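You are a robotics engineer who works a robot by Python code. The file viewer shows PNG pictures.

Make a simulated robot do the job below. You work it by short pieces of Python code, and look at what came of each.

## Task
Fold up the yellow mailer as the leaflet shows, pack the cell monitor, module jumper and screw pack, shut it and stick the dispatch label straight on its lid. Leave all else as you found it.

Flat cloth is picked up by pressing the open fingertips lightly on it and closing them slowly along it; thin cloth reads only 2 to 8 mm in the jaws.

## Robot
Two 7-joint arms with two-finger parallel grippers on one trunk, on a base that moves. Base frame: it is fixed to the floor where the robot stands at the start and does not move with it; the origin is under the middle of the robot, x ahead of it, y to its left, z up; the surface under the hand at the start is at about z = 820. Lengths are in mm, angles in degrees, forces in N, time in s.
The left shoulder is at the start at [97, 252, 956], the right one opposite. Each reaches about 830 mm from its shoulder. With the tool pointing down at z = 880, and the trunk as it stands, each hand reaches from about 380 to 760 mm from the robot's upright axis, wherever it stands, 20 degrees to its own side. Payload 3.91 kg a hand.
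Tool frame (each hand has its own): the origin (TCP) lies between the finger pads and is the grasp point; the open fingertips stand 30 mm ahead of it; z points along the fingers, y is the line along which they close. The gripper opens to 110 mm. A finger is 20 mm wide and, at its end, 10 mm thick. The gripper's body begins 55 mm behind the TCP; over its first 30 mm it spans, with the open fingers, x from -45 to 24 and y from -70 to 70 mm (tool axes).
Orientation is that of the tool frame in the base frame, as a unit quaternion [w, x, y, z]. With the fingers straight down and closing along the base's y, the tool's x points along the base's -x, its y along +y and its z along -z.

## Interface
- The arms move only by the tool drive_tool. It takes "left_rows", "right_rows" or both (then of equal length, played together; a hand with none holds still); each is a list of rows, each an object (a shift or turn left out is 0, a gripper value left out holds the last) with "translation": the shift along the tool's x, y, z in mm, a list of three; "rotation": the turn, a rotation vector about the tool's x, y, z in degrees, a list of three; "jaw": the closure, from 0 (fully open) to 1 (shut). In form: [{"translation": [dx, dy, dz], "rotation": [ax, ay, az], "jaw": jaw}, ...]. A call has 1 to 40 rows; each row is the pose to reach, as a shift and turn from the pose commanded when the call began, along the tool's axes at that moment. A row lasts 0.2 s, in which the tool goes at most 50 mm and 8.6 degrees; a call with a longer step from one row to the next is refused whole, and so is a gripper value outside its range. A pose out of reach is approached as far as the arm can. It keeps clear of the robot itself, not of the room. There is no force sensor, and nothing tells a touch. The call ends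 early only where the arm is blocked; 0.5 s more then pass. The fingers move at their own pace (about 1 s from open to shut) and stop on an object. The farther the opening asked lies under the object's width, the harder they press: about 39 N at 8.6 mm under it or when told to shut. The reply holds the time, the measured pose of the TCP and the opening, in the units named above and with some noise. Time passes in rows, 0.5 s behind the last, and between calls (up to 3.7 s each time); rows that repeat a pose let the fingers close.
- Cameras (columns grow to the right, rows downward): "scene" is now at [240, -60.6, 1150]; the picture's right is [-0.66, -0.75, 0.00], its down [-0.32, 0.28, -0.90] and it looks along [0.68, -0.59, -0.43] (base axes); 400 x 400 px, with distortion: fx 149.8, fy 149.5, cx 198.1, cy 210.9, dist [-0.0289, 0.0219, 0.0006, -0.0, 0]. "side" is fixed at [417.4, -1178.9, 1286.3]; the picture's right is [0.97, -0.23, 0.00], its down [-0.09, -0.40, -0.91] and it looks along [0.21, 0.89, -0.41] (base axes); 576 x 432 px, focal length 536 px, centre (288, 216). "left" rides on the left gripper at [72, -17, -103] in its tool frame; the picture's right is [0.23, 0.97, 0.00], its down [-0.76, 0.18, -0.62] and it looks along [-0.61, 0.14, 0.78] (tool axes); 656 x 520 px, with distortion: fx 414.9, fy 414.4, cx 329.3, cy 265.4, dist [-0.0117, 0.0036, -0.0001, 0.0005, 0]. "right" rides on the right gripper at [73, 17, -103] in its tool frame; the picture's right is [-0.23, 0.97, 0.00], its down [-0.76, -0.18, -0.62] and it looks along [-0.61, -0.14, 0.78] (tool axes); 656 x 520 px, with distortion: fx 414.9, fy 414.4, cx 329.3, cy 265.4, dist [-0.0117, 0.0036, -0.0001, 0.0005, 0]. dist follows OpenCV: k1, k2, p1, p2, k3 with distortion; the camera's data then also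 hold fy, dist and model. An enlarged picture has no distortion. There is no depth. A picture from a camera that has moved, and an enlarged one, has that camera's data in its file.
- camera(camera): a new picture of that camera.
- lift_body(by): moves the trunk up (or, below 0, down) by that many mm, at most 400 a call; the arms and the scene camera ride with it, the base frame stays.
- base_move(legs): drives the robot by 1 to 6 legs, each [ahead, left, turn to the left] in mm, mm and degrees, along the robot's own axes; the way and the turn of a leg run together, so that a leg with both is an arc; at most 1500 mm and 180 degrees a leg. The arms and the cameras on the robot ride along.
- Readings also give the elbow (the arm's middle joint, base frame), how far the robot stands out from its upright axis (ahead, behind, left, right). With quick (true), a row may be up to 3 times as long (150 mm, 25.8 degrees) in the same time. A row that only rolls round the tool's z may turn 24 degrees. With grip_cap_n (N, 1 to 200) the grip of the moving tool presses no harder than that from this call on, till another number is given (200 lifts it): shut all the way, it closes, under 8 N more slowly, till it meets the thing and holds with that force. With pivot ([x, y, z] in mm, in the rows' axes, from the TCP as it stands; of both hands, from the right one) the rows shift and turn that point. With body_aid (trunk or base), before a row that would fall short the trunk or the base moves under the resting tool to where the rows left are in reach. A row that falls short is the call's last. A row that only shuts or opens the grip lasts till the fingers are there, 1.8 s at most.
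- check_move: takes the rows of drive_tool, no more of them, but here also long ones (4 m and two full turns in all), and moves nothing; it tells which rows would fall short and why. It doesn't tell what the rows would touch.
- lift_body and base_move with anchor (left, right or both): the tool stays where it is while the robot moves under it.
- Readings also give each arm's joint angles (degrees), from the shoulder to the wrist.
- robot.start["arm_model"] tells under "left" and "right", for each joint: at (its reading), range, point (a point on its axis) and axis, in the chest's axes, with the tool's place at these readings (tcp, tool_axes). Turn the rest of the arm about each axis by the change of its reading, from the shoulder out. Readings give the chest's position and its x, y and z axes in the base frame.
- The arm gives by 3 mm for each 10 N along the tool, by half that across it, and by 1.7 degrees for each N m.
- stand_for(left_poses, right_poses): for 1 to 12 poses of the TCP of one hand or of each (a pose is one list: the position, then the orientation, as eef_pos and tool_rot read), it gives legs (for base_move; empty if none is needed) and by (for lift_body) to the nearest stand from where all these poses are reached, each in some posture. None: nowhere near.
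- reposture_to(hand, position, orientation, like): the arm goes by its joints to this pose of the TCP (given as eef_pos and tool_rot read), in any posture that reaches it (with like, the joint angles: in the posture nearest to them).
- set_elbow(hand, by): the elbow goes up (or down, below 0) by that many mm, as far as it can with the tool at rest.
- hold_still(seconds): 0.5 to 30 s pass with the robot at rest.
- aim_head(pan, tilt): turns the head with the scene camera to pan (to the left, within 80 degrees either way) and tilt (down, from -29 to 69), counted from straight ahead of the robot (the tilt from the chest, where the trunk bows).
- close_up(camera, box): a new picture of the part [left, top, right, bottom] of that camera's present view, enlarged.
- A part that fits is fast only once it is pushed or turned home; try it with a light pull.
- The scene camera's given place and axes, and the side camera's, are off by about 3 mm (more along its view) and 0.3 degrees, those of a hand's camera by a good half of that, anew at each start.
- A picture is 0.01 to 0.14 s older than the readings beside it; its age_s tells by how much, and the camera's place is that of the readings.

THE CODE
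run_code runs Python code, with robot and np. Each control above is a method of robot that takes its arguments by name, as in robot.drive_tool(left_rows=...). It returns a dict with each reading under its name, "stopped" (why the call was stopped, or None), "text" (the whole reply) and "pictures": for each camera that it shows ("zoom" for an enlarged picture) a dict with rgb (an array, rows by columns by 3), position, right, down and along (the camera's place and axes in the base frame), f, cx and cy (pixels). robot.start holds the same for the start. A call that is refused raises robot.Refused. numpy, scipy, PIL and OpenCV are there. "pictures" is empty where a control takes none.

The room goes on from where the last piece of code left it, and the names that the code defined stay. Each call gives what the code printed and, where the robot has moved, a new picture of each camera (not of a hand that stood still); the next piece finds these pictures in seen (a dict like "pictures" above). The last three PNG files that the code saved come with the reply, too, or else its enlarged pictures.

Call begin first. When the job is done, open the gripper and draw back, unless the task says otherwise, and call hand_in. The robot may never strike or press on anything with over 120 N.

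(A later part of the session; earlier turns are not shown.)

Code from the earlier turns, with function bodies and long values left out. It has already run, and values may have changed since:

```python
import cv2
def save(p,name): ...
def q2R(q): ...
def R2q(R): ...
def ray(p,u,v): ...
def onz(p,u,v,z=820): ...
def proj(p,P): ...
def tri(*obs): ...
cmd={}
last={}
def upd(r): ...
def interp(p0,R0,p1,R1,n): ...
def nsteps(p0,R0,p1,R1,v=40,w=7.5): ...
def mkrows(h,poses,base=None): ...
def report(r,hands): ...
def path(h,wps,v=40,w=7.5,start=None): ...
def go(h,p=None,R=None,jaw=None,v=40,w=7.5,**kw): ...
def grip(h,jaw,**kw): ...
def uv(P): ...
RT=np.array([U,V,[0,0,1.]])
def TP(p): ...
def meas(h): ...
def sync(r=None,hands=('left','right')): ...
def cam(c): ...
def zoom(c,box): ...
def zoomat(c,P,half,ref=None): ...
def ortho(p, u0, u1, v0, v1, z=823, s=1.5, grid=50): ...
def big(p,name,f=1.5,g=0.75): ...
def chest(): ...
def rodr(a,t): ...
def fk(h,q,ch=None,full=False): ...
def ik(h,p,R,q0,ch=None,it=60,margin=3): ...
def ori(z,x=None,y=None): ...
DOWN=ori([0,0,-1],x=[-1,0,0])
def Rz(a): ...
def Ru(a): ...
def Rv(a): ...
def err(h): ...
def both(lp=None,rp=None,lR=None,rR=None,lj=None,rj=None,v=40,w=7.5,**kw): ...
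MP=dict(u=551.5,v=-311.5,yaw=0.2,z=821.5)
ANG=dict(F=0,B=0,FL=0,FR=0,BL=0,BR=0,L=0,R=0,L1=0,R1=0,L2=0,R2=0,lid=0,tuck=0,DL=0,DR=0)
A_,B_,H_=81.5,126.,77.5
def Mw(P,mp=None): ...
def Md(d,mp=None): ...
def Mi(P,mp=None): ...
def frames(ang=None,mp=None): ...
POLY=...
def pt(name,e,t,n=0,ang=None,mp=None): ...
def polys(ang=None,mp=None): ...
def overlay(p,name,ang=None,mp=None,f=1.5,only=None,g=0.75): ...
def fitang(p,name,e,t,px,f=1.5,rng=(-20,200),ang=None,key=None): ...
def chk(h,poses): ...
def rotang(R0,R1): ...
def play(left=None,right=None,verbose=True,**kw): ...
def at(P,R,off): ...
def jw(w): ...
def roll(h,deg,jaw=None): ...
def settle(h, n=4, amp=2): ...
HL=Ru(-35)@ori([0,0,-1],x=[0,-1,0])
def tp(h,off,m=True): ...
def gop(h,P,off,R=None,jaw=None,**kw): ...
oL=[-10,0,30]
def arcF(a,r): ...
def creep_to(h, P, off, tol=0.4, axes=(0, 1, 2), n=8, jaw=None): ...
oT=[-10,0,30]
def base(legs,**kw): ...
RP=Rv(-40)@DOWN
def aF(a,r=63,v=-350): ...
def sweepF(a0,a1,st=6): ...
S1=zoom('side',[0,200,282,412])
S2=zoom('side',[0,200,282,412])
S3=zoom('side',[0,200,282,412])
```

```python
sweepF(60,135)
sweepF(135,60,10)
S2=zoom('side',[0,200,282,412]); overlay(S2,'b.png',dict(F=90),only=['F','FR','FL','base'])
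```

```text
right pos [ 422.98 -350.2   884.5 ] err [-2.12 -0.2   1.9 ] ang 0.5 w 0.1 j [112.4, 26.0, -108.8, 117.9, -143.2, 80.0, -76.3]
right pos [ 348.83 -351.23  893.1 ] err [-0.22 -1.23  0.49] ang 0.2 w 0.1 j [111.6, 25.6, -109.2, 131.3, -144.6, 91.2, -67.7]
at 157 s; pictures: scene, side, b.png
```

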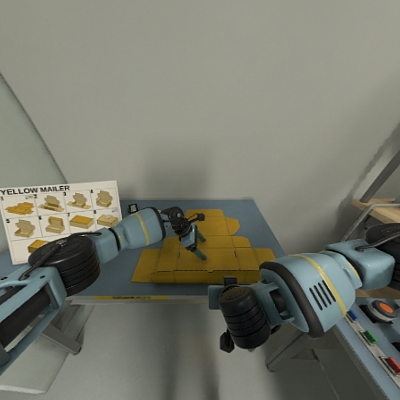

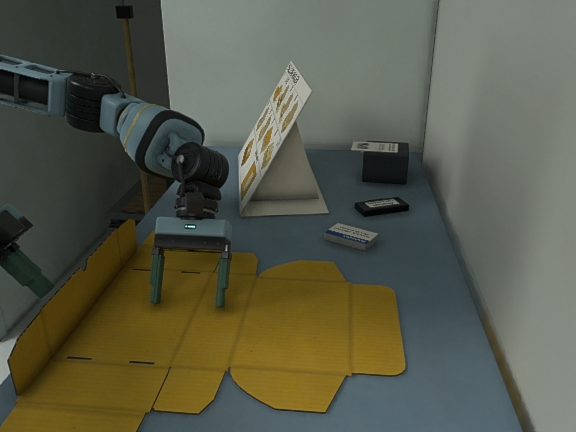

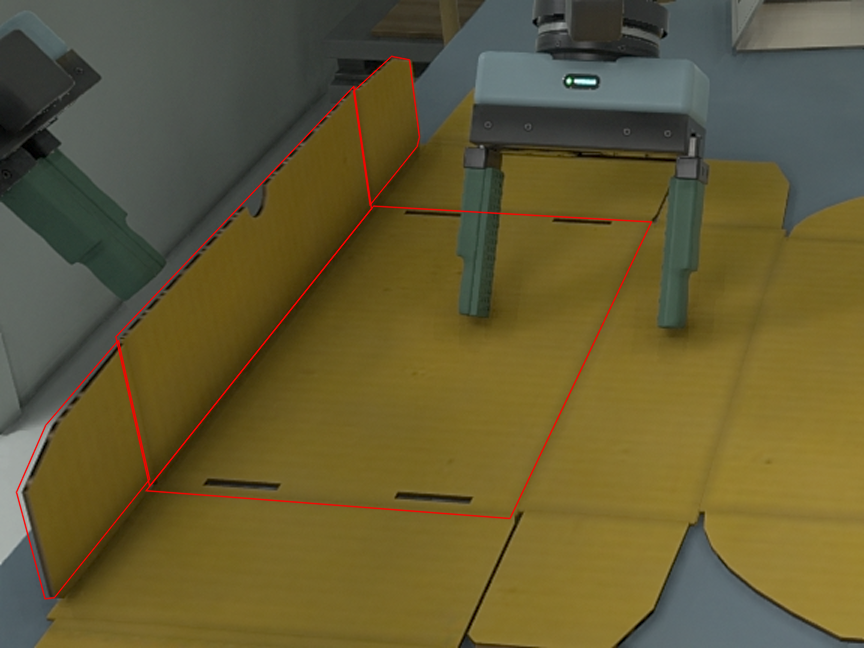

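```python
ANG['F']=90.5
gop('left',[555,-290,850],oL,v=10,verbose=False)
both(at([520,-200,930],HL,oL),[330,-470,1000],None,Rv(0)@DOWN,None,0)
roll('right',180)
go('right',[340,-500,960],Rv(-10)@cmd['right'][1])
Rr=cam('right'); big(Rr,'a.png',1.5)
robot.aim_head(pan=-25,tilt=55); Sc=cam('scene'); big(zoom('scene',[50,50,350,350]),'b.png',2.2)
print(last['stands out'])
```

```text
left pos [ 517.11 -190.05  961.6 ] err [-2.89  0.94  1.29] ang 0.4 w 90.5 j [112.7, 30.2, -90.2, 76.9, -66.3, 63.2, -50.0]
right pos [ 330.1  -470.64 1000.8 ] err [ 0.1  -0.64  0.8 ] ang 0.6 w 110.0 j [127.1, 49.8, -94.9, 124.1, -81.8, 88.7, -106.3]
right pos [ 329.59 -468.91 1000.3 ] err [-0.41  1.09  0.3 ] ang 0.3 w 110.0 j [131.2, 48.9, -101.1, 124.1, -80.9, 85.1, 73.9]
right pos [ 339.74 -499.79  959.4 ] err [-0.26  0.21 -0.6 ] ang 0.4 w 110.0 j [130.3, 55.4, -106.6, 130.0, -96.2, 78.6, 75.0]
[657.0, 287.0, 461.0, 579.0]
at 165 s; pictures: scene, right, left, side, a.png, b.png
```

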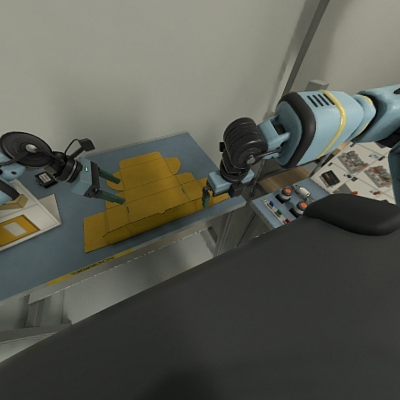

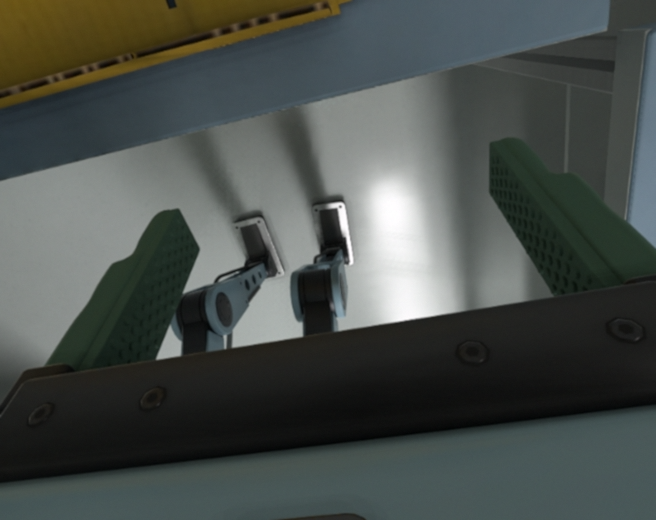

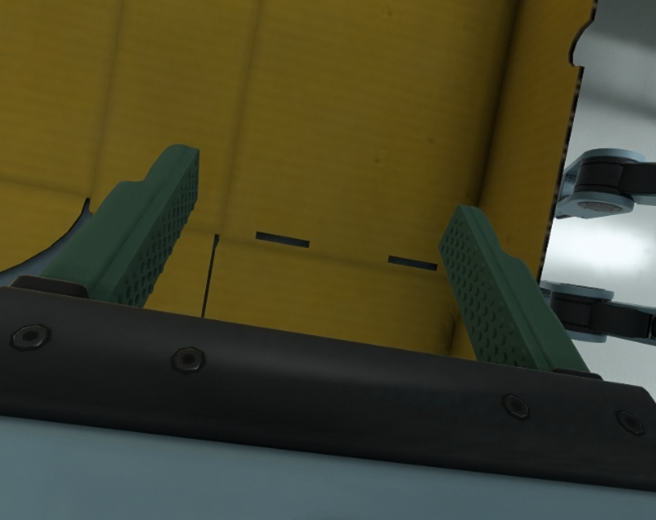

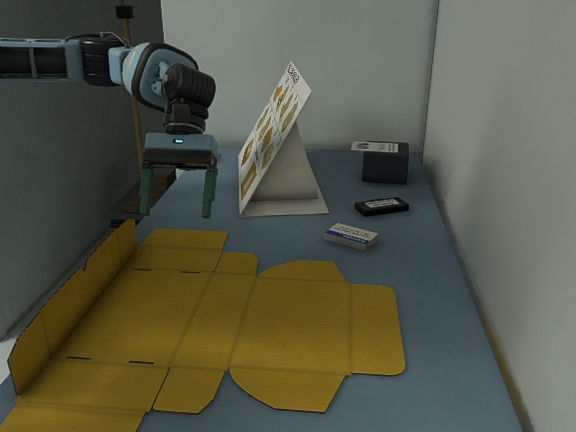

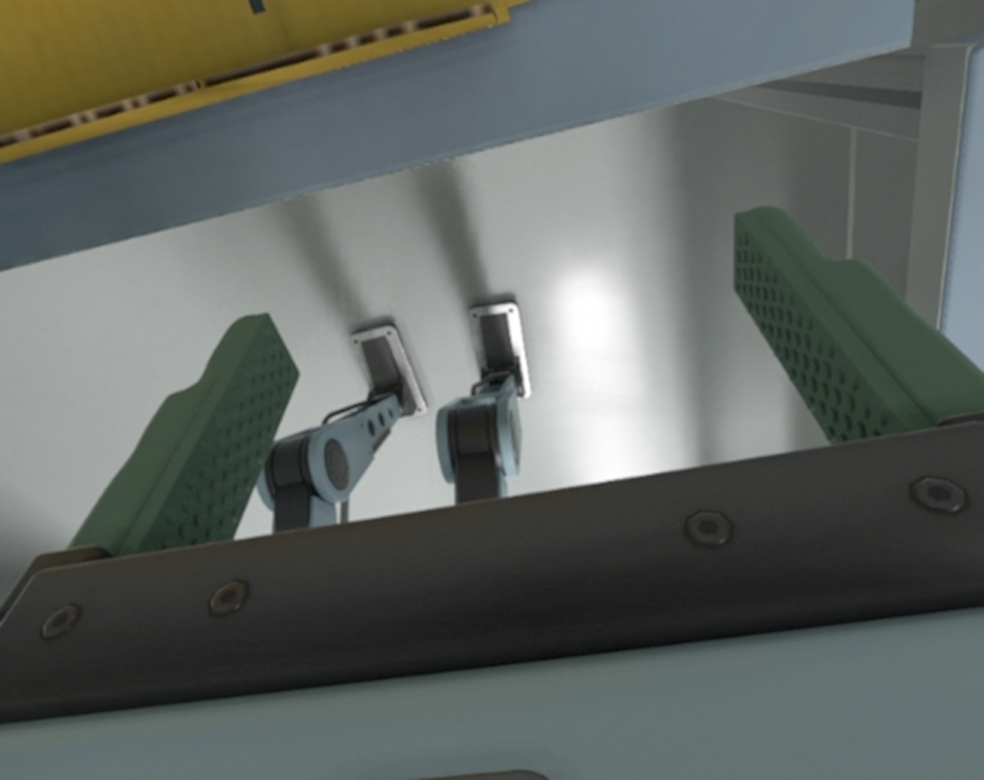

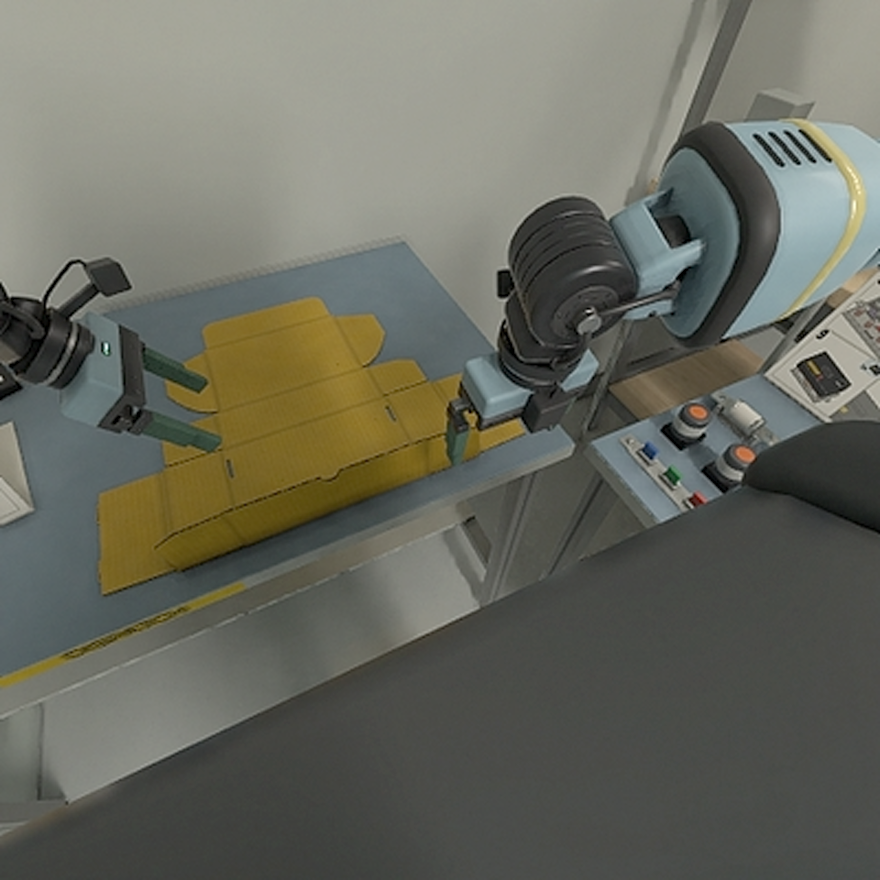

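```python
def boxpts(lo,hi,s=5):
    g=[np.linspace(lo[i],hi[i],max(2,int(np.ceil((hi[i]-lo[i])/s))+1)) for i in range(3)]
    P=np.stack(np.meshgrid(*g,indexing='ij'),-1).reshape(-1,3)
    m=np.zeros(len(P),bool)
    for i in range(3): m|=np.isclose(P[:,i],lo[i])|np.isclose(P[:,i],hi[i])
    return P[m]
def handboxes(h,w):
    sg=-1 if h=='left' else 1; B={}
    B['f+']=[((-10,w/2,5),(10,w/2+10,30)),((-11,w/2,-55),(11,w/2+15,5))]
    B['f-']=[((-10,-w/2-10,5),(10,-w/2,30)),((-11,-w/2-15,-55),(11,-w/2,5))]
    B['body']=[((-25,-60,-103),(25,60,-55)),((-47,-20,-108),(-24,20,-68))]
    B['cam']=[((64,sg*19-18,-130),(98,sg*19+18,-96)),((30,sg*12-8,-140),(70,sg*12+8,-115))]
    B['wrist']=[((-38,-38,-145),(38,38,-103))]
    return B
def handpts(h,p,R,w,s=5):
    return {k:np.concatenate([boxpts(*b,s=(s if k[0]=='f' else 1.6*s)) for b in bs])@R.T+p for k,bs in handboxes(h,w).items()}
def cyl(a,b,r0,r1,n=8,m=14):
    d=(b-a)/np.linalg.norm(b-a); e1=np.cross(d,[0.3,0.5,0.8]);e1/=np.linalg.norm(e1);e2=np.cross(d,e1)
    return np.array([a+(b-a)*t+(r0+(r1-r0)*t)*(np.cos(f)*e1+np.sin(f)*e2) for t in np.linspace(0,1,n) for f in np.linspace(0,6.283,m,endpoint=False)])
def armpts(h,q,ch=None):
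    p,R,pts,axs=fk(h,q,ch,True); W=pts[5]; d=(pts[4]-W)/np.linalg.norm(pts[4]-W)
    return {'j6':cyl(W-52*axs[5],W+52*axs[5],42,42),'fore':np.concatenate([cyl(W+75*d,W+130*d,62,62),cyl(W+130*d,W+230*d,62,40)]),'elbow':cyl(pts[3]-50*axs[3],pts[3]+50*axs[3],48,48)}
def pdist(P,fr,poly):
    o,e,t,n=fr; Q=P-o; a=np.stack([Q@e,Q@t],1); hgt=Q@n
    V_=np.array(poly,float); dmin=np.full(len(P),1e9); cr=[]
    for i in range(len(V_)):
        A,B=V_[i],V_[(i+1)%len(V_)]; D=B-A; s=np.clip(((a-A)@D)/(D@D),0,1); dmin=np.minimum(dmin,np.linalg.norm(a-A-s[:,None]*D,axis=1)); cr.append(D[0]*(a[:,1]-A[1])-D[1]*(a[:,0]-A[0]))
    cr=np.array(cr); inside=(cr>=0).all(0)|(cr<=0).all(0); dmin[inside]=0
    return np.hypot(dmin,hgt)-1.5
def clear(h,p,R,w,ang=None,mp=None,q=None,lim=12,skip=(),ch=None):
    G=handpts(h,p,R,w)
    if q is not None: G.update(armpts(h,q,ch))
    F=frames(ang,mp); out=[]
    for k,P in G.items():
        for nm in POLY:
            if (k,nm) in skip or nm in skip: continue
            d=pdist(P,F[nm],POLY[nm]).min()
            if d<lim: out.append('%s/%s %.0f'%(k,nm,d))
        m=(P[:,0]>366)&(P[:,1]>-647)
        if m.any() and P[m,2].min()-820<lim: out.append('%s/table %.0f'%(k,P[m,2].min()-820))
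    return out
def drawhand(p,name,f=1.5):
    im=cv2.resize(p['rgb'],None,fx=f,fy=f,interpolation=cv2.INTER_CUBIC); im=np.clip(255*(im/255.)**.75,0,255).astype(np.uint8).copy()
    for h in('left','right'):
        pp,R=meas(h)
        for k,bs in handboxes(h,last[h+'_gripper_width']).items():
            for lo,hi in bs:
                C=np.array([[x,y,z] for x in(lo[0],hi[0]) for y in(lo[1],hi[1]) for z in(lo[2],hi[2])])@R.T+pp
                q=(proj(p,C)+.5)*f-.5
                if np.abs(q).max()>5000: continue
                for i in range(8):
                    for j in(1,2,4):
                        if not i&j: cv2.line(im,tuple(int(x) for x in q[i]),tuple(int(x) for x in q[i|j]),(255,0,0),1)
        for P in armpts(h,last[h+'_joint angles']).values():
            for x,y in (proj(p,P)+.5)*f-.5:
                if abs(x)<5000 and abs(y)<5000: cv2.circle(im,(int(x),int(y)),1,(0,255,0),-1)
    save(im,name)
robot.aim_head(pan=0,tilt=35)
drawhand(zoom('side',[30,30,290,225]),'a.png',1.8); drawhand(zoom('scene',[60,100,330,370]),'b.png',2.5)
```

```text
at 166 s; pictures: scene, side, a.png, b.png
```

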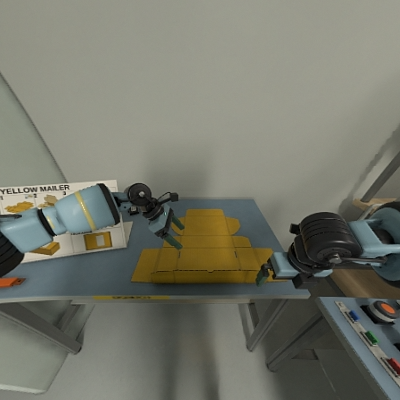

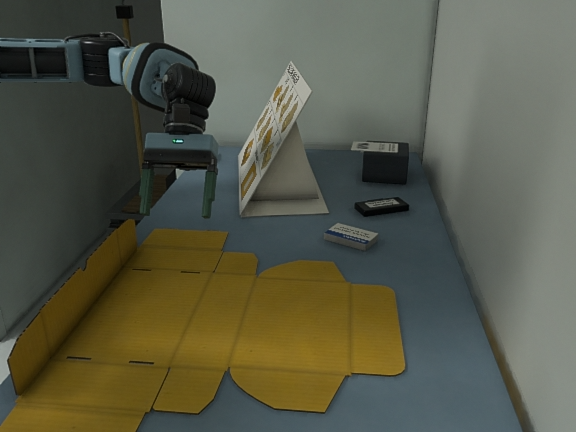

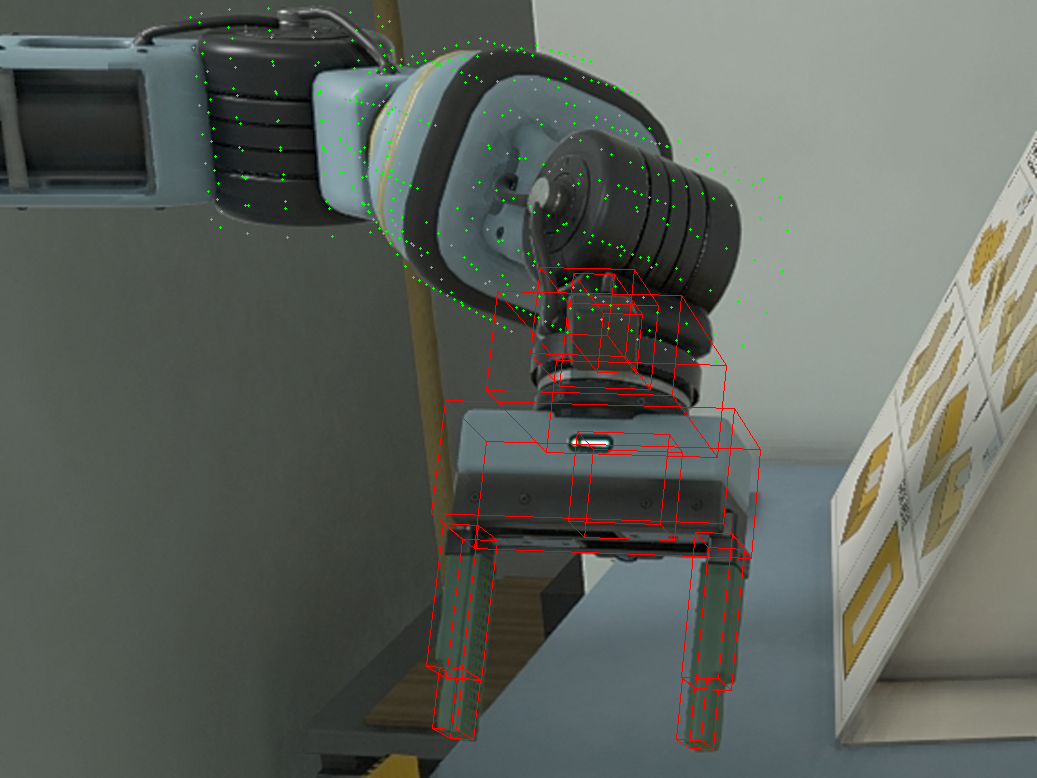

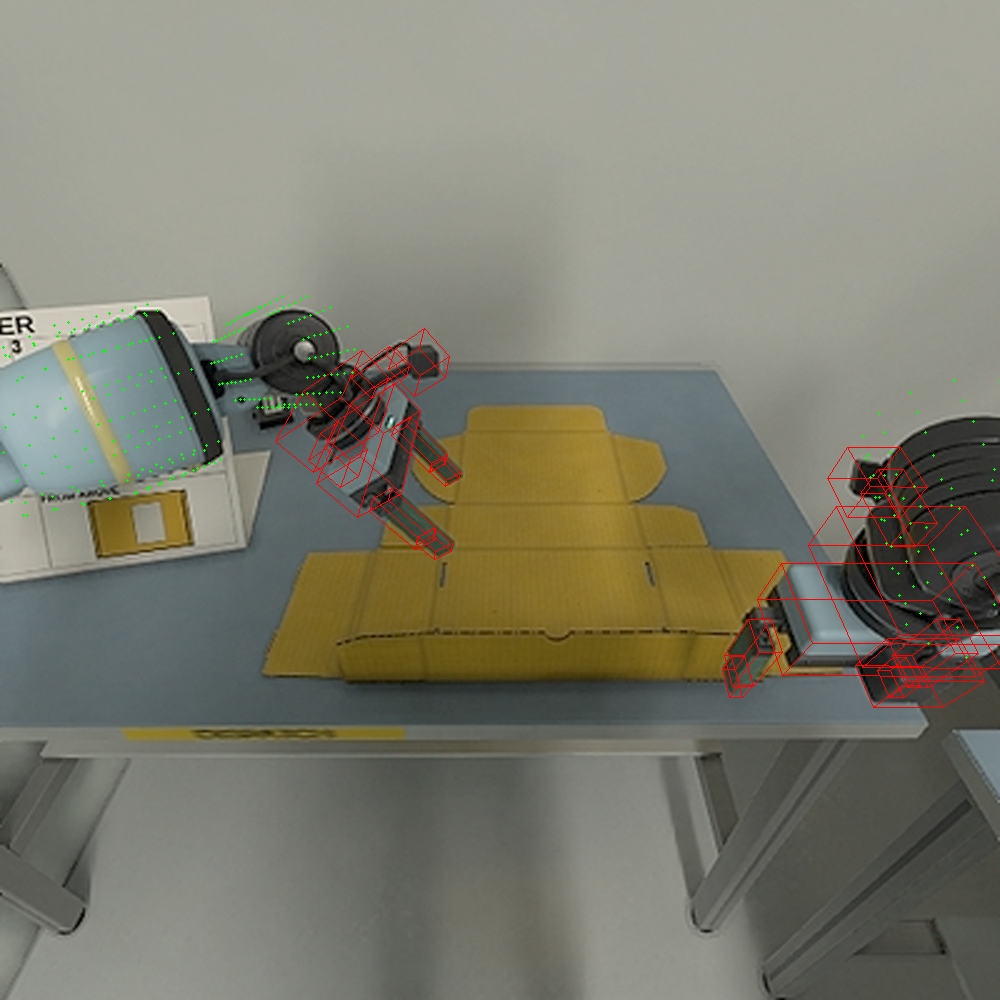

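```python
def chest_at(du=0,dv=0):
    c=chest(); return (c[0]+np.array([du,dv,0]),c[1])
def sim(h,poses,q0=None,ch=None,w=0,angs=None,skip=(),lim=10,every=1,mp=None):
    q=np.array(q0 if q0 is not None else last[h+'_joint angles'],float)
    for i,ps in enumerate(poses):
        q,e=ik(h,ps[0],ps[1],q,ch)
        if i%every==0 or i==len(poses)-1 or e>1:
            el=fk(h,q,ch,True)[2][3]
            print(i,np.round(ps[0]),'e%.0f'%e,np.round(q).astype(int),'el',np.round(el).astype(int),clear(h,ps[0],ps[1],w,angs[i] if angs else None,mp,q=q,lim=lim,skip=skip,ch=ch))
    return q
def dirn(yaw,pitch): # yaw from +u toward +v, pitch downward
    return np.array([np.cos(np.radians(pitch))*np.cos(np.radians(yaw)),np.cos(np.radians(pitch))*np.sin(np.radians(yaw)),-np.sin(np.radians(pitch))])
def camup(yaw,pitch): return ori(dirn(yaw,pitch),x=dirn(yaw,pitch-90))
def poseB(a,r=177,y=-140):
    yaw=np.interp(a,[0,30,70,100],[68,75,90,97]); R=camup(yaw,np.interp(a,[0,40,100],[35,30,25]))
    P=Mw([A_+r*np.cos(np.radians(a)),y,r*np.sin(np.radians(a))])
    return at(P,R,[0,0,30]),R
ch=chest_at(186)
As=np.arange(3,110,10)
q=sim('right',[poseB(a) for a in As],q0=[110,30,-90,60,-90,80,-30],ch=ch,angs=[dict(B=a) for a in As],skip=['DR'])
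GL=ori([0,0,-1],x=[0,-1,0])
GLt=Ru(-20)@GL
q=sim('left',[(Mw([-A_,40,50]),GLt)],q0=[110,30,-90,60,-90,80,-30],ch=ch,w=4)
q=sim('left',[(at(Mw([10,20,1.5]),HL,oL),HL)],q0=[110,30,-90,60,-90,80,-30],ch=ch,w=40,angs=[dict(B=90)],lim=25)
```

```text
0 [ 738. -474.  848.] e0 [ 83  42 -68  71 -62  47 -67] el [ 398 -726 1013] ['f+/table 3', 'f-/table 3']
1 [ 735. -475.  878.] e0 [ 85  44 -67  73 -61  50 -67] el [ 397 -733 1023] []
2 [ 726. -475.  907.] e0 [ 86  46 -66  76 -59  53 -66] el [ 394 -742 1033] []
3 [ 713. -476.  933.] e0 [ 87  48 -65  80 -58  55 -66] el [ 388 -752 1042] []
4 [ 695. -477.  957.] e0 [ 88  50 -63  83 -55  59 -66] el [ 383 -760 1049] []
5 [ 674. -477.  977.] e0 [ 88  52 -62  87 -53  61 -67] el [ 375 -770 1055] []
6 [ 650. -477.  993.] e0 [ 88  55 -61  91 -51  64 -67] el [ 365 -779 1060] []
7 [ 623. -478. 1005.] e0 [ 87  57 -60  95 -49  65 -68] el [ 352 -789 1064] []
8 [ 593. -478. 1011.] e0 [ 86  61 -59 101 -46  65 -68] el [ 336 -801 1068] []
9 [ 564. -478. 1011.] e0 [ 83  64 -58 106 -44  64 -70] el [ 319 -812 1070] []
10 [ 534. -478. 1007.] e0 [ 81  68 -58 111 -43  63 -71] el [ 299 -822 1074] []
0 [ 408. -271.  872.] e0 [ 101   25  -96  132 -115   71   18] el [ 472   96 1061] ['f+/F 1', 'f-/F -0']
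0 [ 499. -282.  853.] e0 [  94   32  -91  116 -109   52   -6] el [ 448  130 1037] ['f+/base 0', 'f+/table 3', 'f-/base 0', 'f-/table 3', 'body/B 10', 'body/lid 10', 'body/DL 11', 'j6/lid 14', 'j6/tuck 23', 'j6/DL 14']
at 166 s; pictures: none, as the robot has not moved
```

```python
go('right',[340,-500,1020],Rv(0)@ori([0,0,-1],x=[1,0,0]))
roll('right',-90,1)
go('left',[350,-190,1000],GLt,jw(50))
base([[185,0,0]])
print(last['stands out'])
robot.aim_head(pan=0,tilt=40)
pB,RB=poseB(3,y=-205)
both(Mw([-A_,40,50])-GLt[:,2]*75,pB+[0,0,70],GLt,RB)
settle('left');settle('right')
print(RT@last['right_elbow'],RT@last['left_elbow'])
overlay(cam('left'),'a.png');overlay(cam('right'),'b.png')
```

```text
right pos [ 340.58 -498.86 1019.5 ] err [ 0.58  1.14 -0.5 ] ang 0.2 w 110.0 j [135.0, 53.1, -100.8, 122.1, -77.8, 87.9, 67.5]
right pos [ 339.14 -499.58 1019.3 ] err [-0.86  0.42 -0.7 ] ang 0.2 w 0.1 j [130.2, 53.2, -96.8, 121.8, -79.8, 89.9, -22.0]
left pos [ 348.1  -192.38  998.9 ] err [-1.9  -2.38 -1.1 ] ang 0.3 w 50.5 j [127.5, 39.2, -97.7, 118.4, -78.1, 65.9, -12.7]
base None [ 108.59 -272.46    0.  ] -19.8 []
[481.0, 287.0, 506.0, 568.0]
left pos [ 408.24 -244.1   939.2 ] err [ 0.74  1.25 -2.78] ang 0.0 w 50.5 j [122.7, 29.4, -103.4, 137.5, -100.0, 59.8, 20.3]
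right pos [ 741.29 -539.39  916.5 ] err [ 3.   -0.39 -1.31] ang 0.3 w 0.1 j [96.2, 50.3, -79.9, 71.2, -48.2, 51.3, -71.5]
left bias [ 0.79  1.03 -1.18] [-0.01 -0.   -0.02]
right bias [ 1.3  -0.22  0.12] [-0.05 -0.17 -0.3 ]
[ 387.54 -763.11 1078.4 ] [ 472.05  113.   1178.3 ]
at 182 s; pictures: scene, right, left, side, a.png, b.png
```

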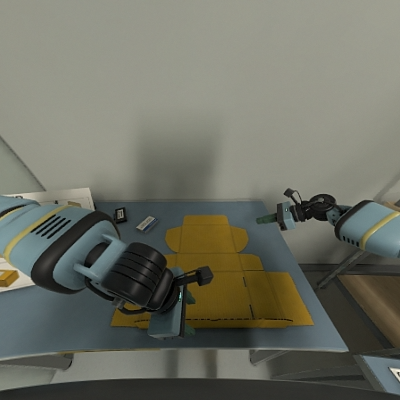

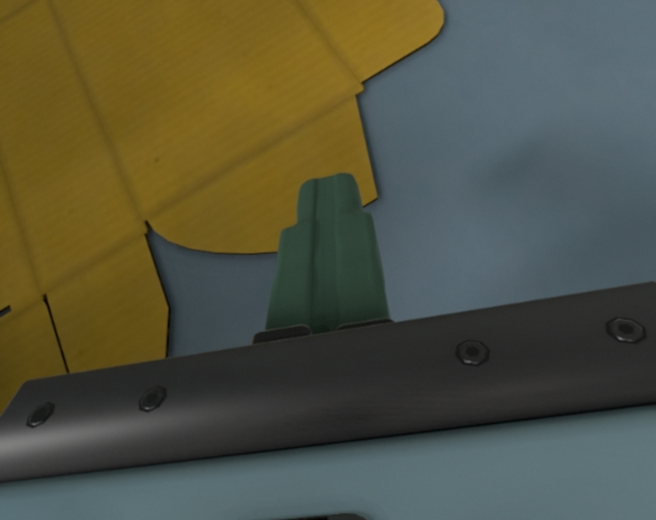

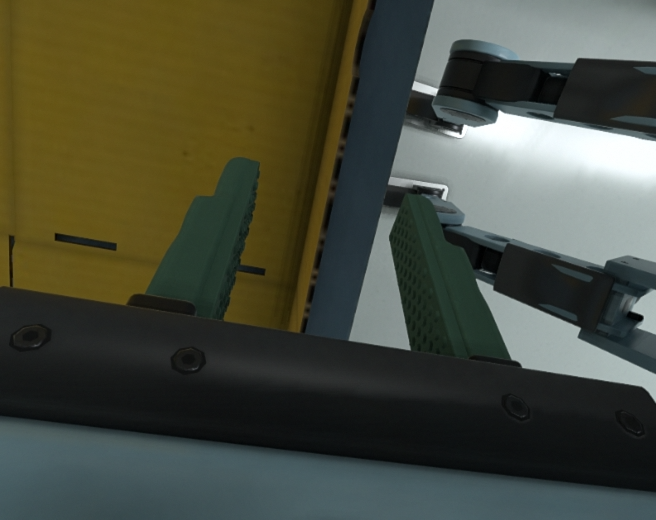

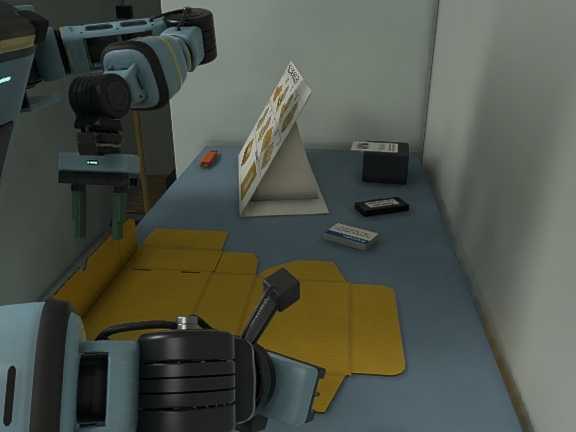

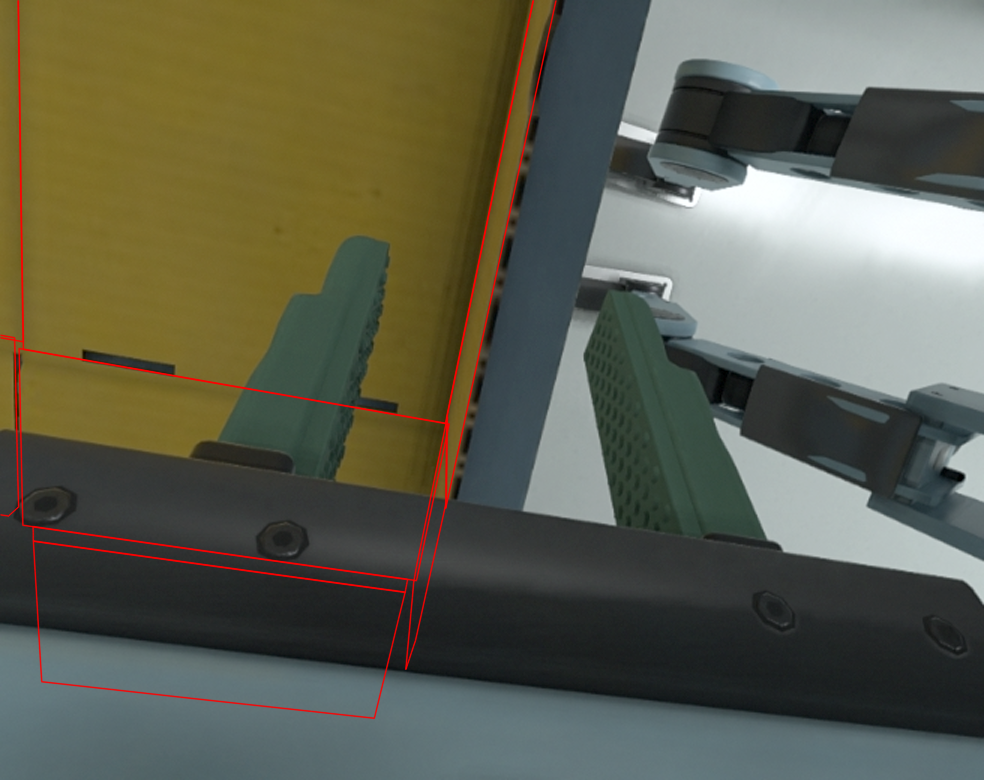

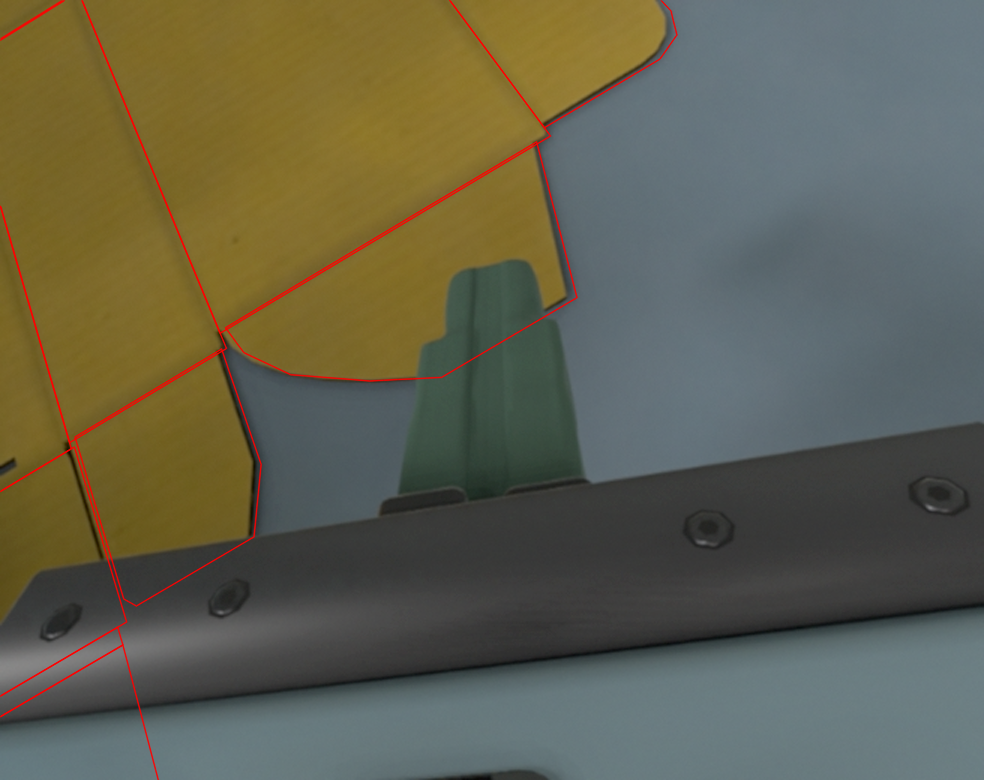

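```python
def rotabout(pose,c,Rm): return (c+Rm@(pose[0]-c),Rm@pose[1])
gop('right',Mw([A_+177,-205,9]),[0,0,30],v=15)
go('left',Mw([-A_-0.5,40,50]),v=15)
grip('left',1)
G0=cmd['left']; piv=Mw([0,200,-1.5])
play(left=[rotabout(G0,piv,Ru(-a)) for a in np.arange(1,7.1,1)])
overlay(cam('right'),'b.png')
```

```text
right pos [ 737.17 -537.35  847.  ] err [-1.36  1.59 -0.62] ang 0.1 w 0.1 j [88.3, 46.7, -77.8, 65.2, -46.9, 49.5, -79.8]
left pos [ 408.7  -271.32  871.  ] err [ 1.7  -0.32 -0.5 ] ang 0.0 w 50.5 j [114.2, 22.7, -109.1, 131.4, -112.7, 57.8, 24.1]
left pos [ 408.86 -271.48  871.1 ] err [ 1.86 -0.48 -0.4 ] ang 0.0 w 2.4 j [114.2, 22.7, -109.1, 131.4, -112.7, 57.8, 24.2]
left pos [ 406.73 -263.42  890.6 ] err [-0.27  0.11 -0.02] ang 0.2 w 2.5 j [115.0, 28.8, -108.2, 135.7, -114.8, 52.5, 23.3]
at 187 s; pictures: scene, right, left, side, b.png
```

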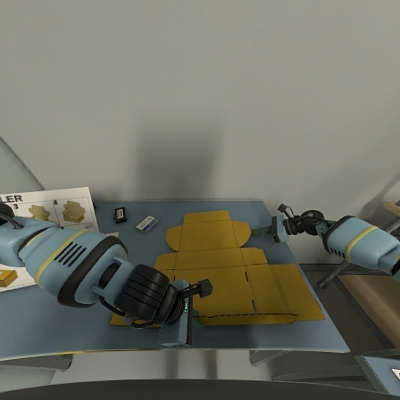

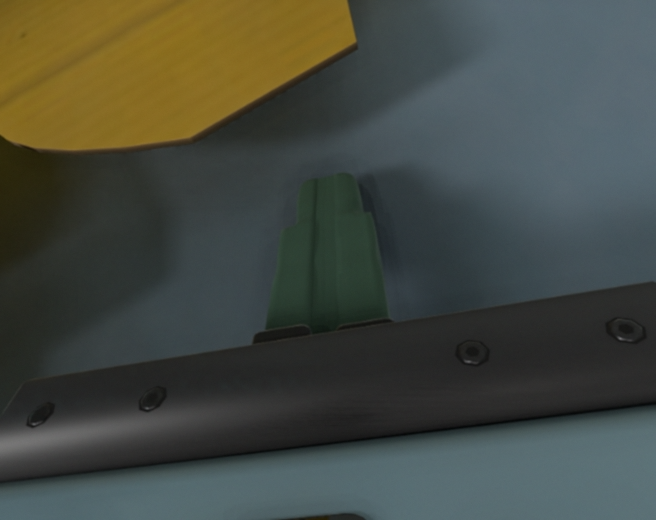

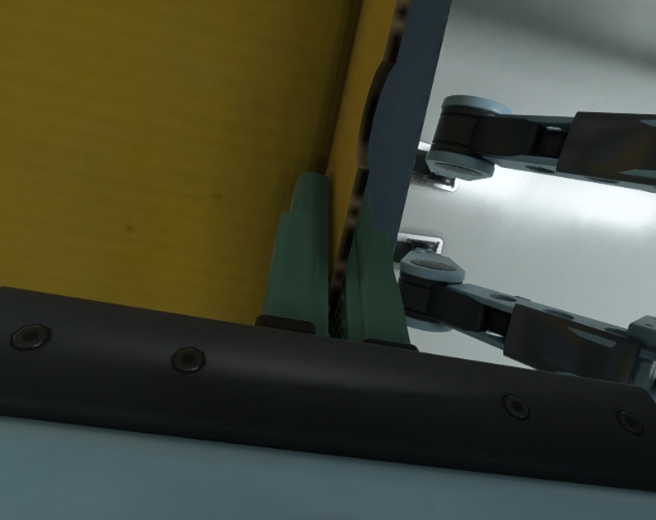

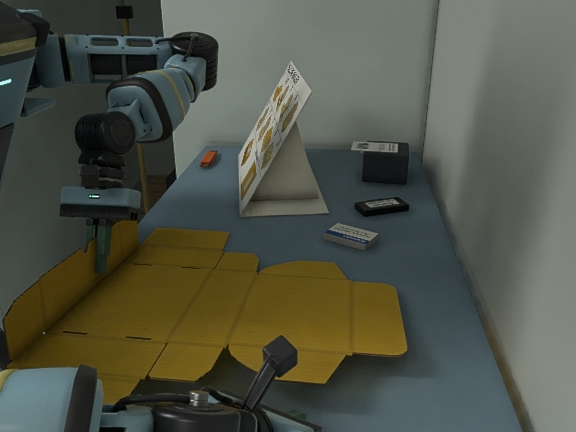

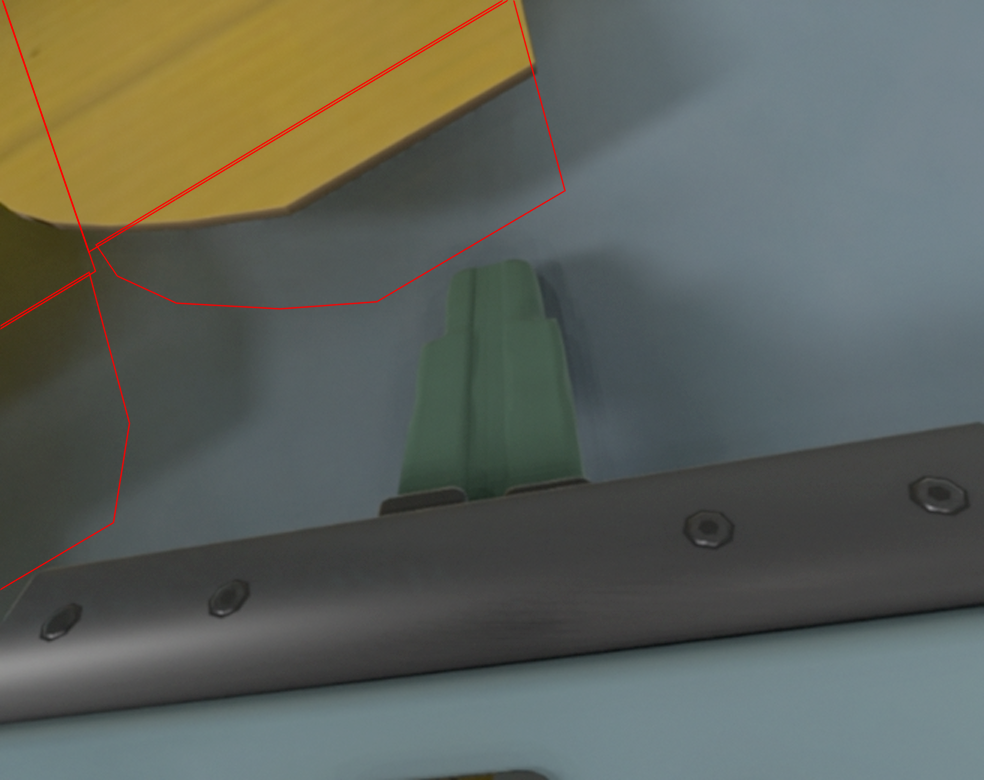

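```python
gop('right',Mw([A_+177,-152,9]),[0,0,30],v=12)
play(left=[rotabout(G0,piv,Ru(-a)) for a in np.arange(6,-0.1,-1)])
go('left',jaw=jw(40)); grip('left',jw(40))
go('left',cmd['left'][0]-GLt[:,2]*75,v=20)
overlay(cam('right'),'b.png')
```

```text
right pos [ 738.22 -486.34  846.7 ] err [-0.31 -0.4  -0.92] ang 0.2 w 0.1 j [90.9, 44.1, -81.9, 69.9, -49.2, 43.1, -73.6]
left pos [ 407.9  -271.18  872.2 ] err [ 0.9  -0.18  0.7 ] ang 0.3 w 3.1 j [114.8, 22.7, -109.3, 131.9, -112.8, 57.5, 24.8]
left pos [ 406.13 -272.45  870.4 ] err [-0.87 -1.45 -1.1 ] ang 0.4 w 39.8 j [114.8, 22.3, -109.3, 131.9, -112.7, 58.0, 25.1]
left pos [ 406.22 -272.42  870.4 ] err [-0.78 -1.42 -1.1 ] ang 0.4 w 39.8 j [114.8, 22.3, -109.3, 131.9, -112.7, 57.9, 25.1]
left pos [ 407.27 -246.14  942.3 ] err [ 0.27 -0.8   0.32] ang 0.2 w 39.8 j [122.9, 28.7, -102.6, 137.4, -99.7, 60.5, 21.0]
at 193 s; pictures: scene, right, left, side, b.png
```

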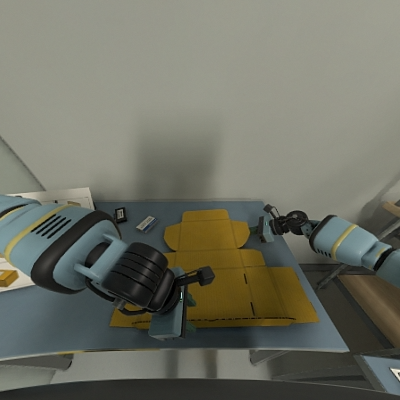

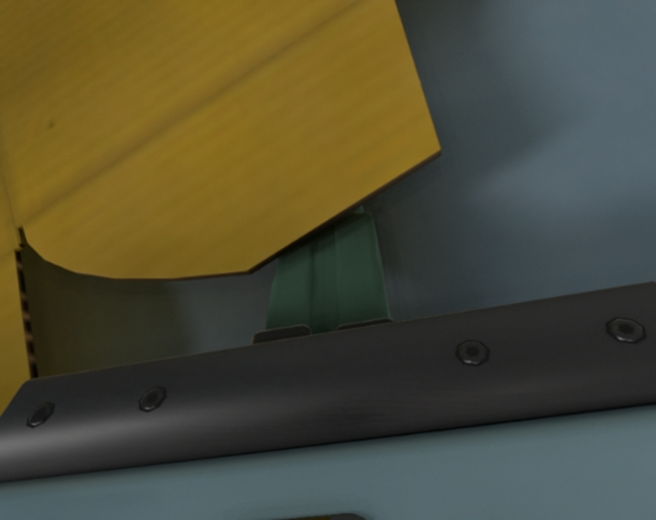

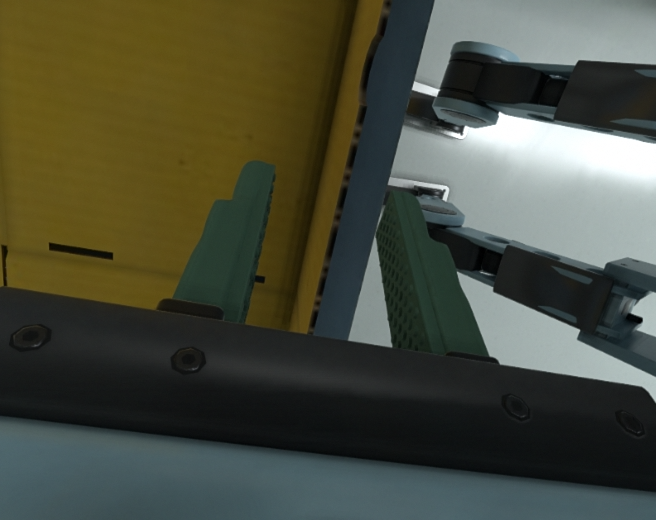

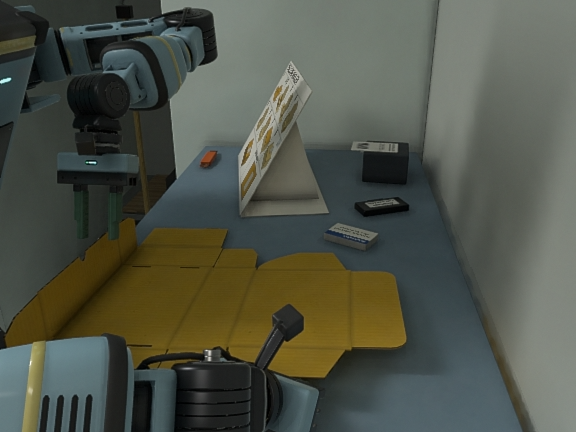

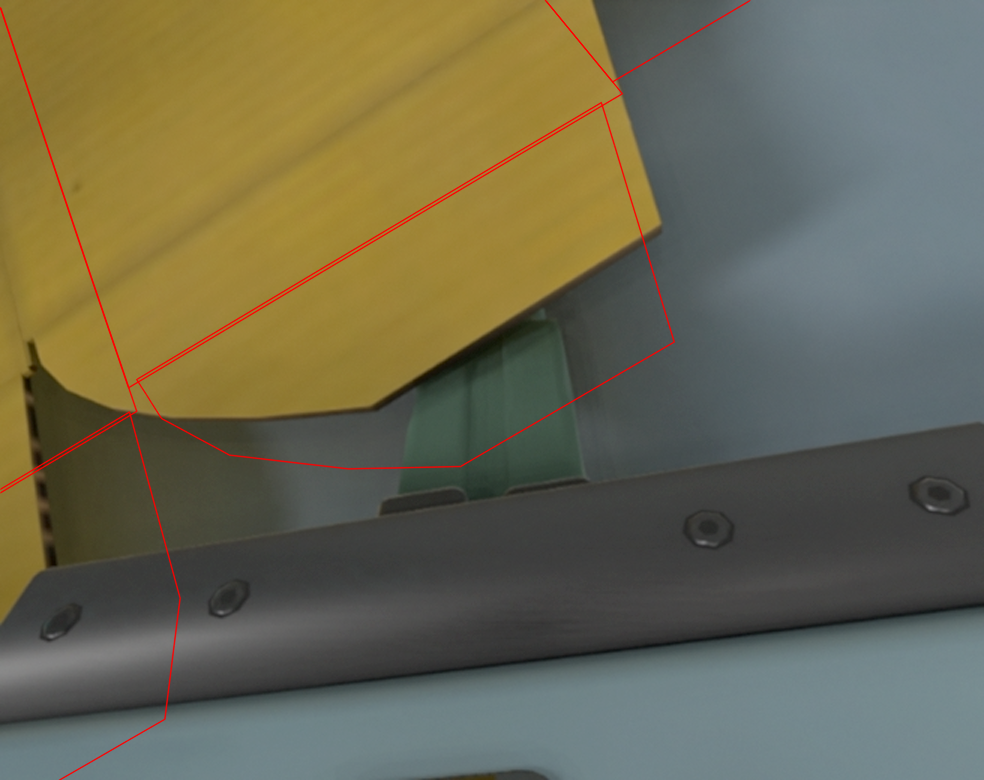

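```python
go('left',at(Mw([0,-10,95]),HL,oL),HL,jw(70),v=25)
gop('left',Mw([0,-10,25]),oL,v=20,verbose=False);gop('left',Mw([0,-10,5]),oL,v=6,verbose=False);gop('left',Mw([0,-10,-4]),oL,v=4); print(tp('left',oL))
Sc=zoomat('scene',[560,-320,820],100); overlay(Sc,'a.png',dict(B=12),f=2.5)
save(ortho(Sc,350,700,-650,0),'b.png')
```

```text
left pos [ 489.47 -314.53  944.  ] err [ 0.47 -2.55 -2.81] ang 0.4 w 69.3 j [116.9, 26.3, -99.4, 119.9, -96.3, 47.0, 5.1]
left pos [ 489.24 -312.7   852.6 ] err [ 0.24 -0.72  4.79] ang 0.3 w 69.3 j [106.3, 25.3, -105.5, 115.0, -109.1, 40.9, 4.5]
[ 489.25 -321.89  822.34]
at 198 s; pictures: scene, left, side, a.png, b.png
```

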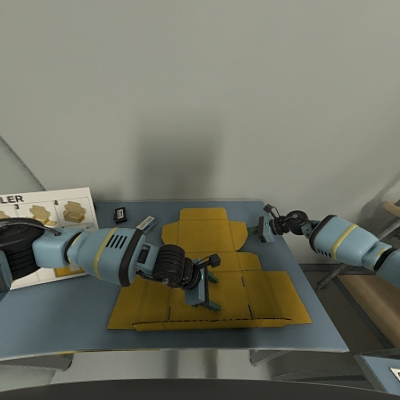

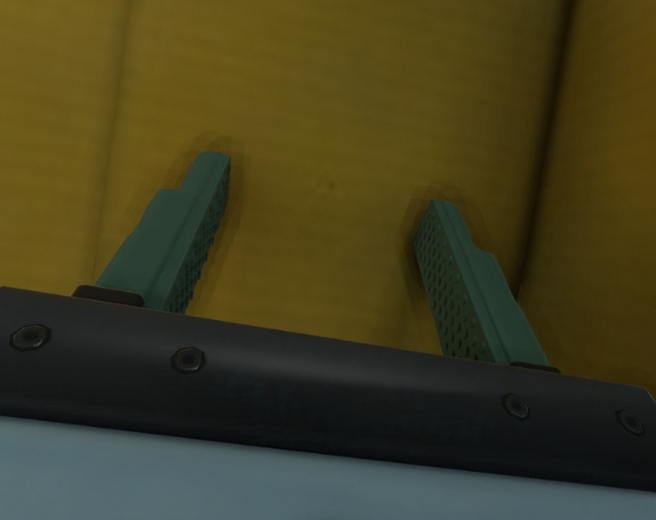

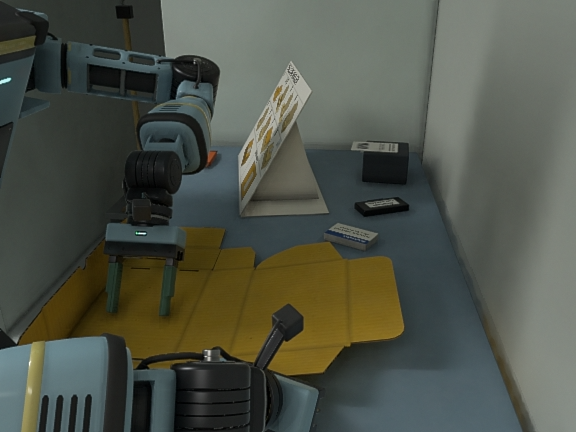

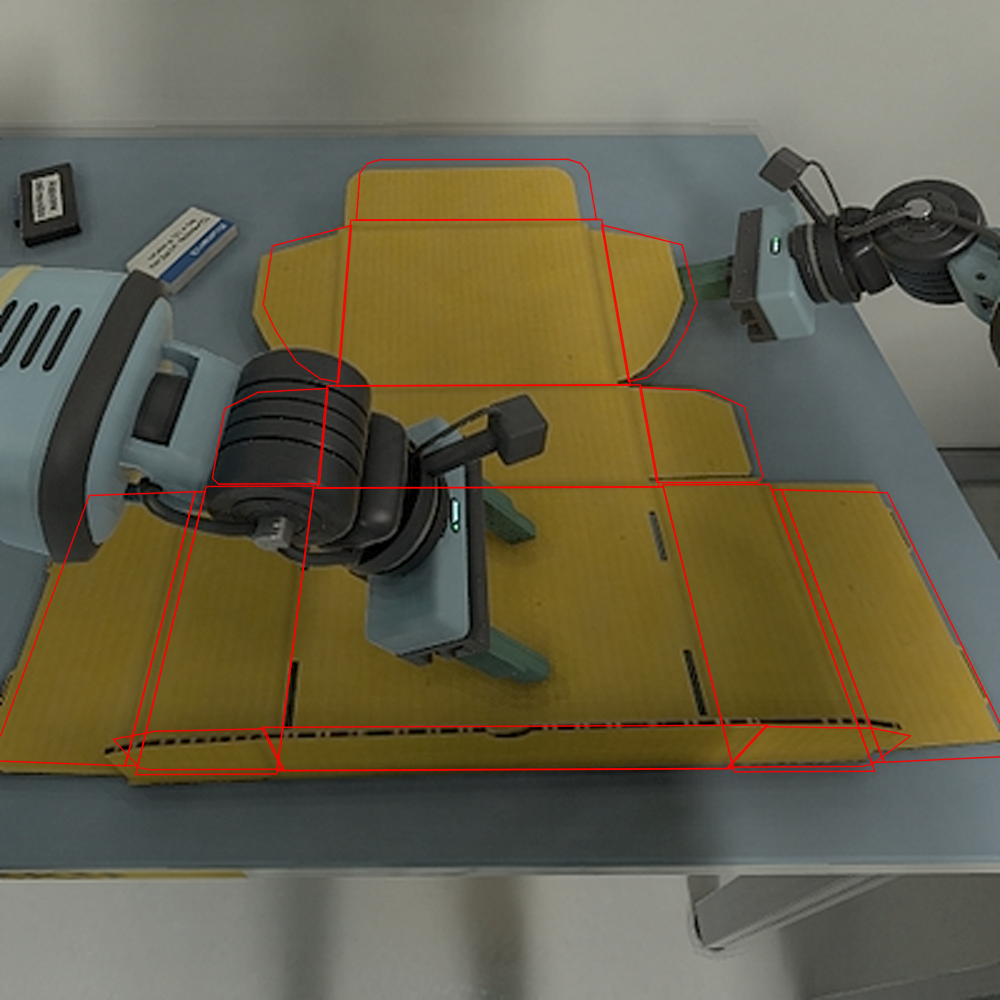

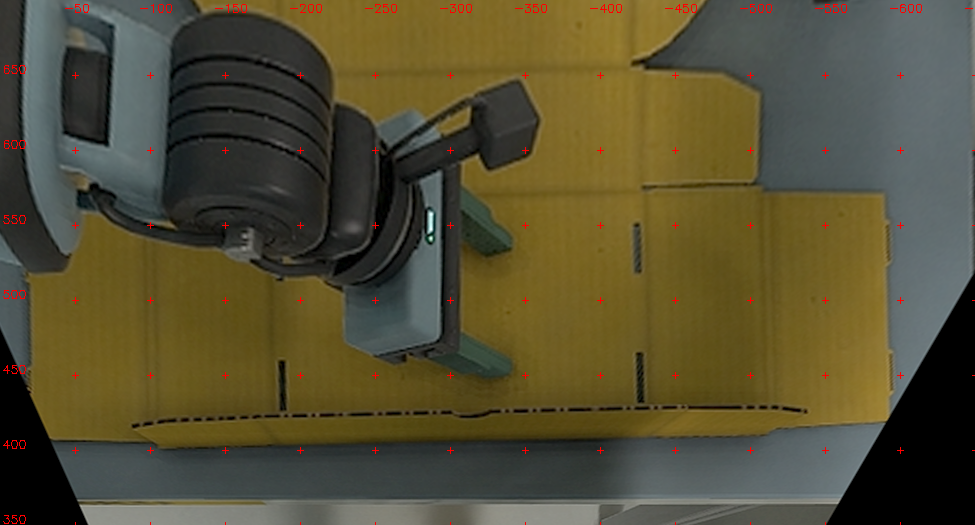

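```python
MP.update(u=489,v=-306,yaw=1.3)
gop('left',Mw([0,-10,-6]),oL,v=4,verbose=False)
play(right=[poseB(a,y=np.interp(a,[3,25],[-158,-135])) for a in np.arange(3,56,4)])
overlay(cam('side'),'a.png',dict(B=48,lid=14),f=1.8)
play(right=[poseB(a,y=-135) for a in np.arange(59,84,4)])
overlay(cam('side'),'b.png',dict(B=72,lid=17),f=1.8)
```

```text
right pos [ 670.99 -462.41  980.8 ] err [-1.47  0.58 -0.12] ang 0.3 w 0.1 j [98.7, 52.9, -77.8, 87.5, -44.5, 55.1, -70.5]
right pos [ 596.91 -468.09 1012.  ] err [ 0.38 -2.63  1.47] ang 0.2 w 0.1 j [99.6, 61.4, -77.0, 100.6, -39.1, 59.0, -72.4]
at 203 s; pictures: scene, right, left, side, a.png, b.png
```

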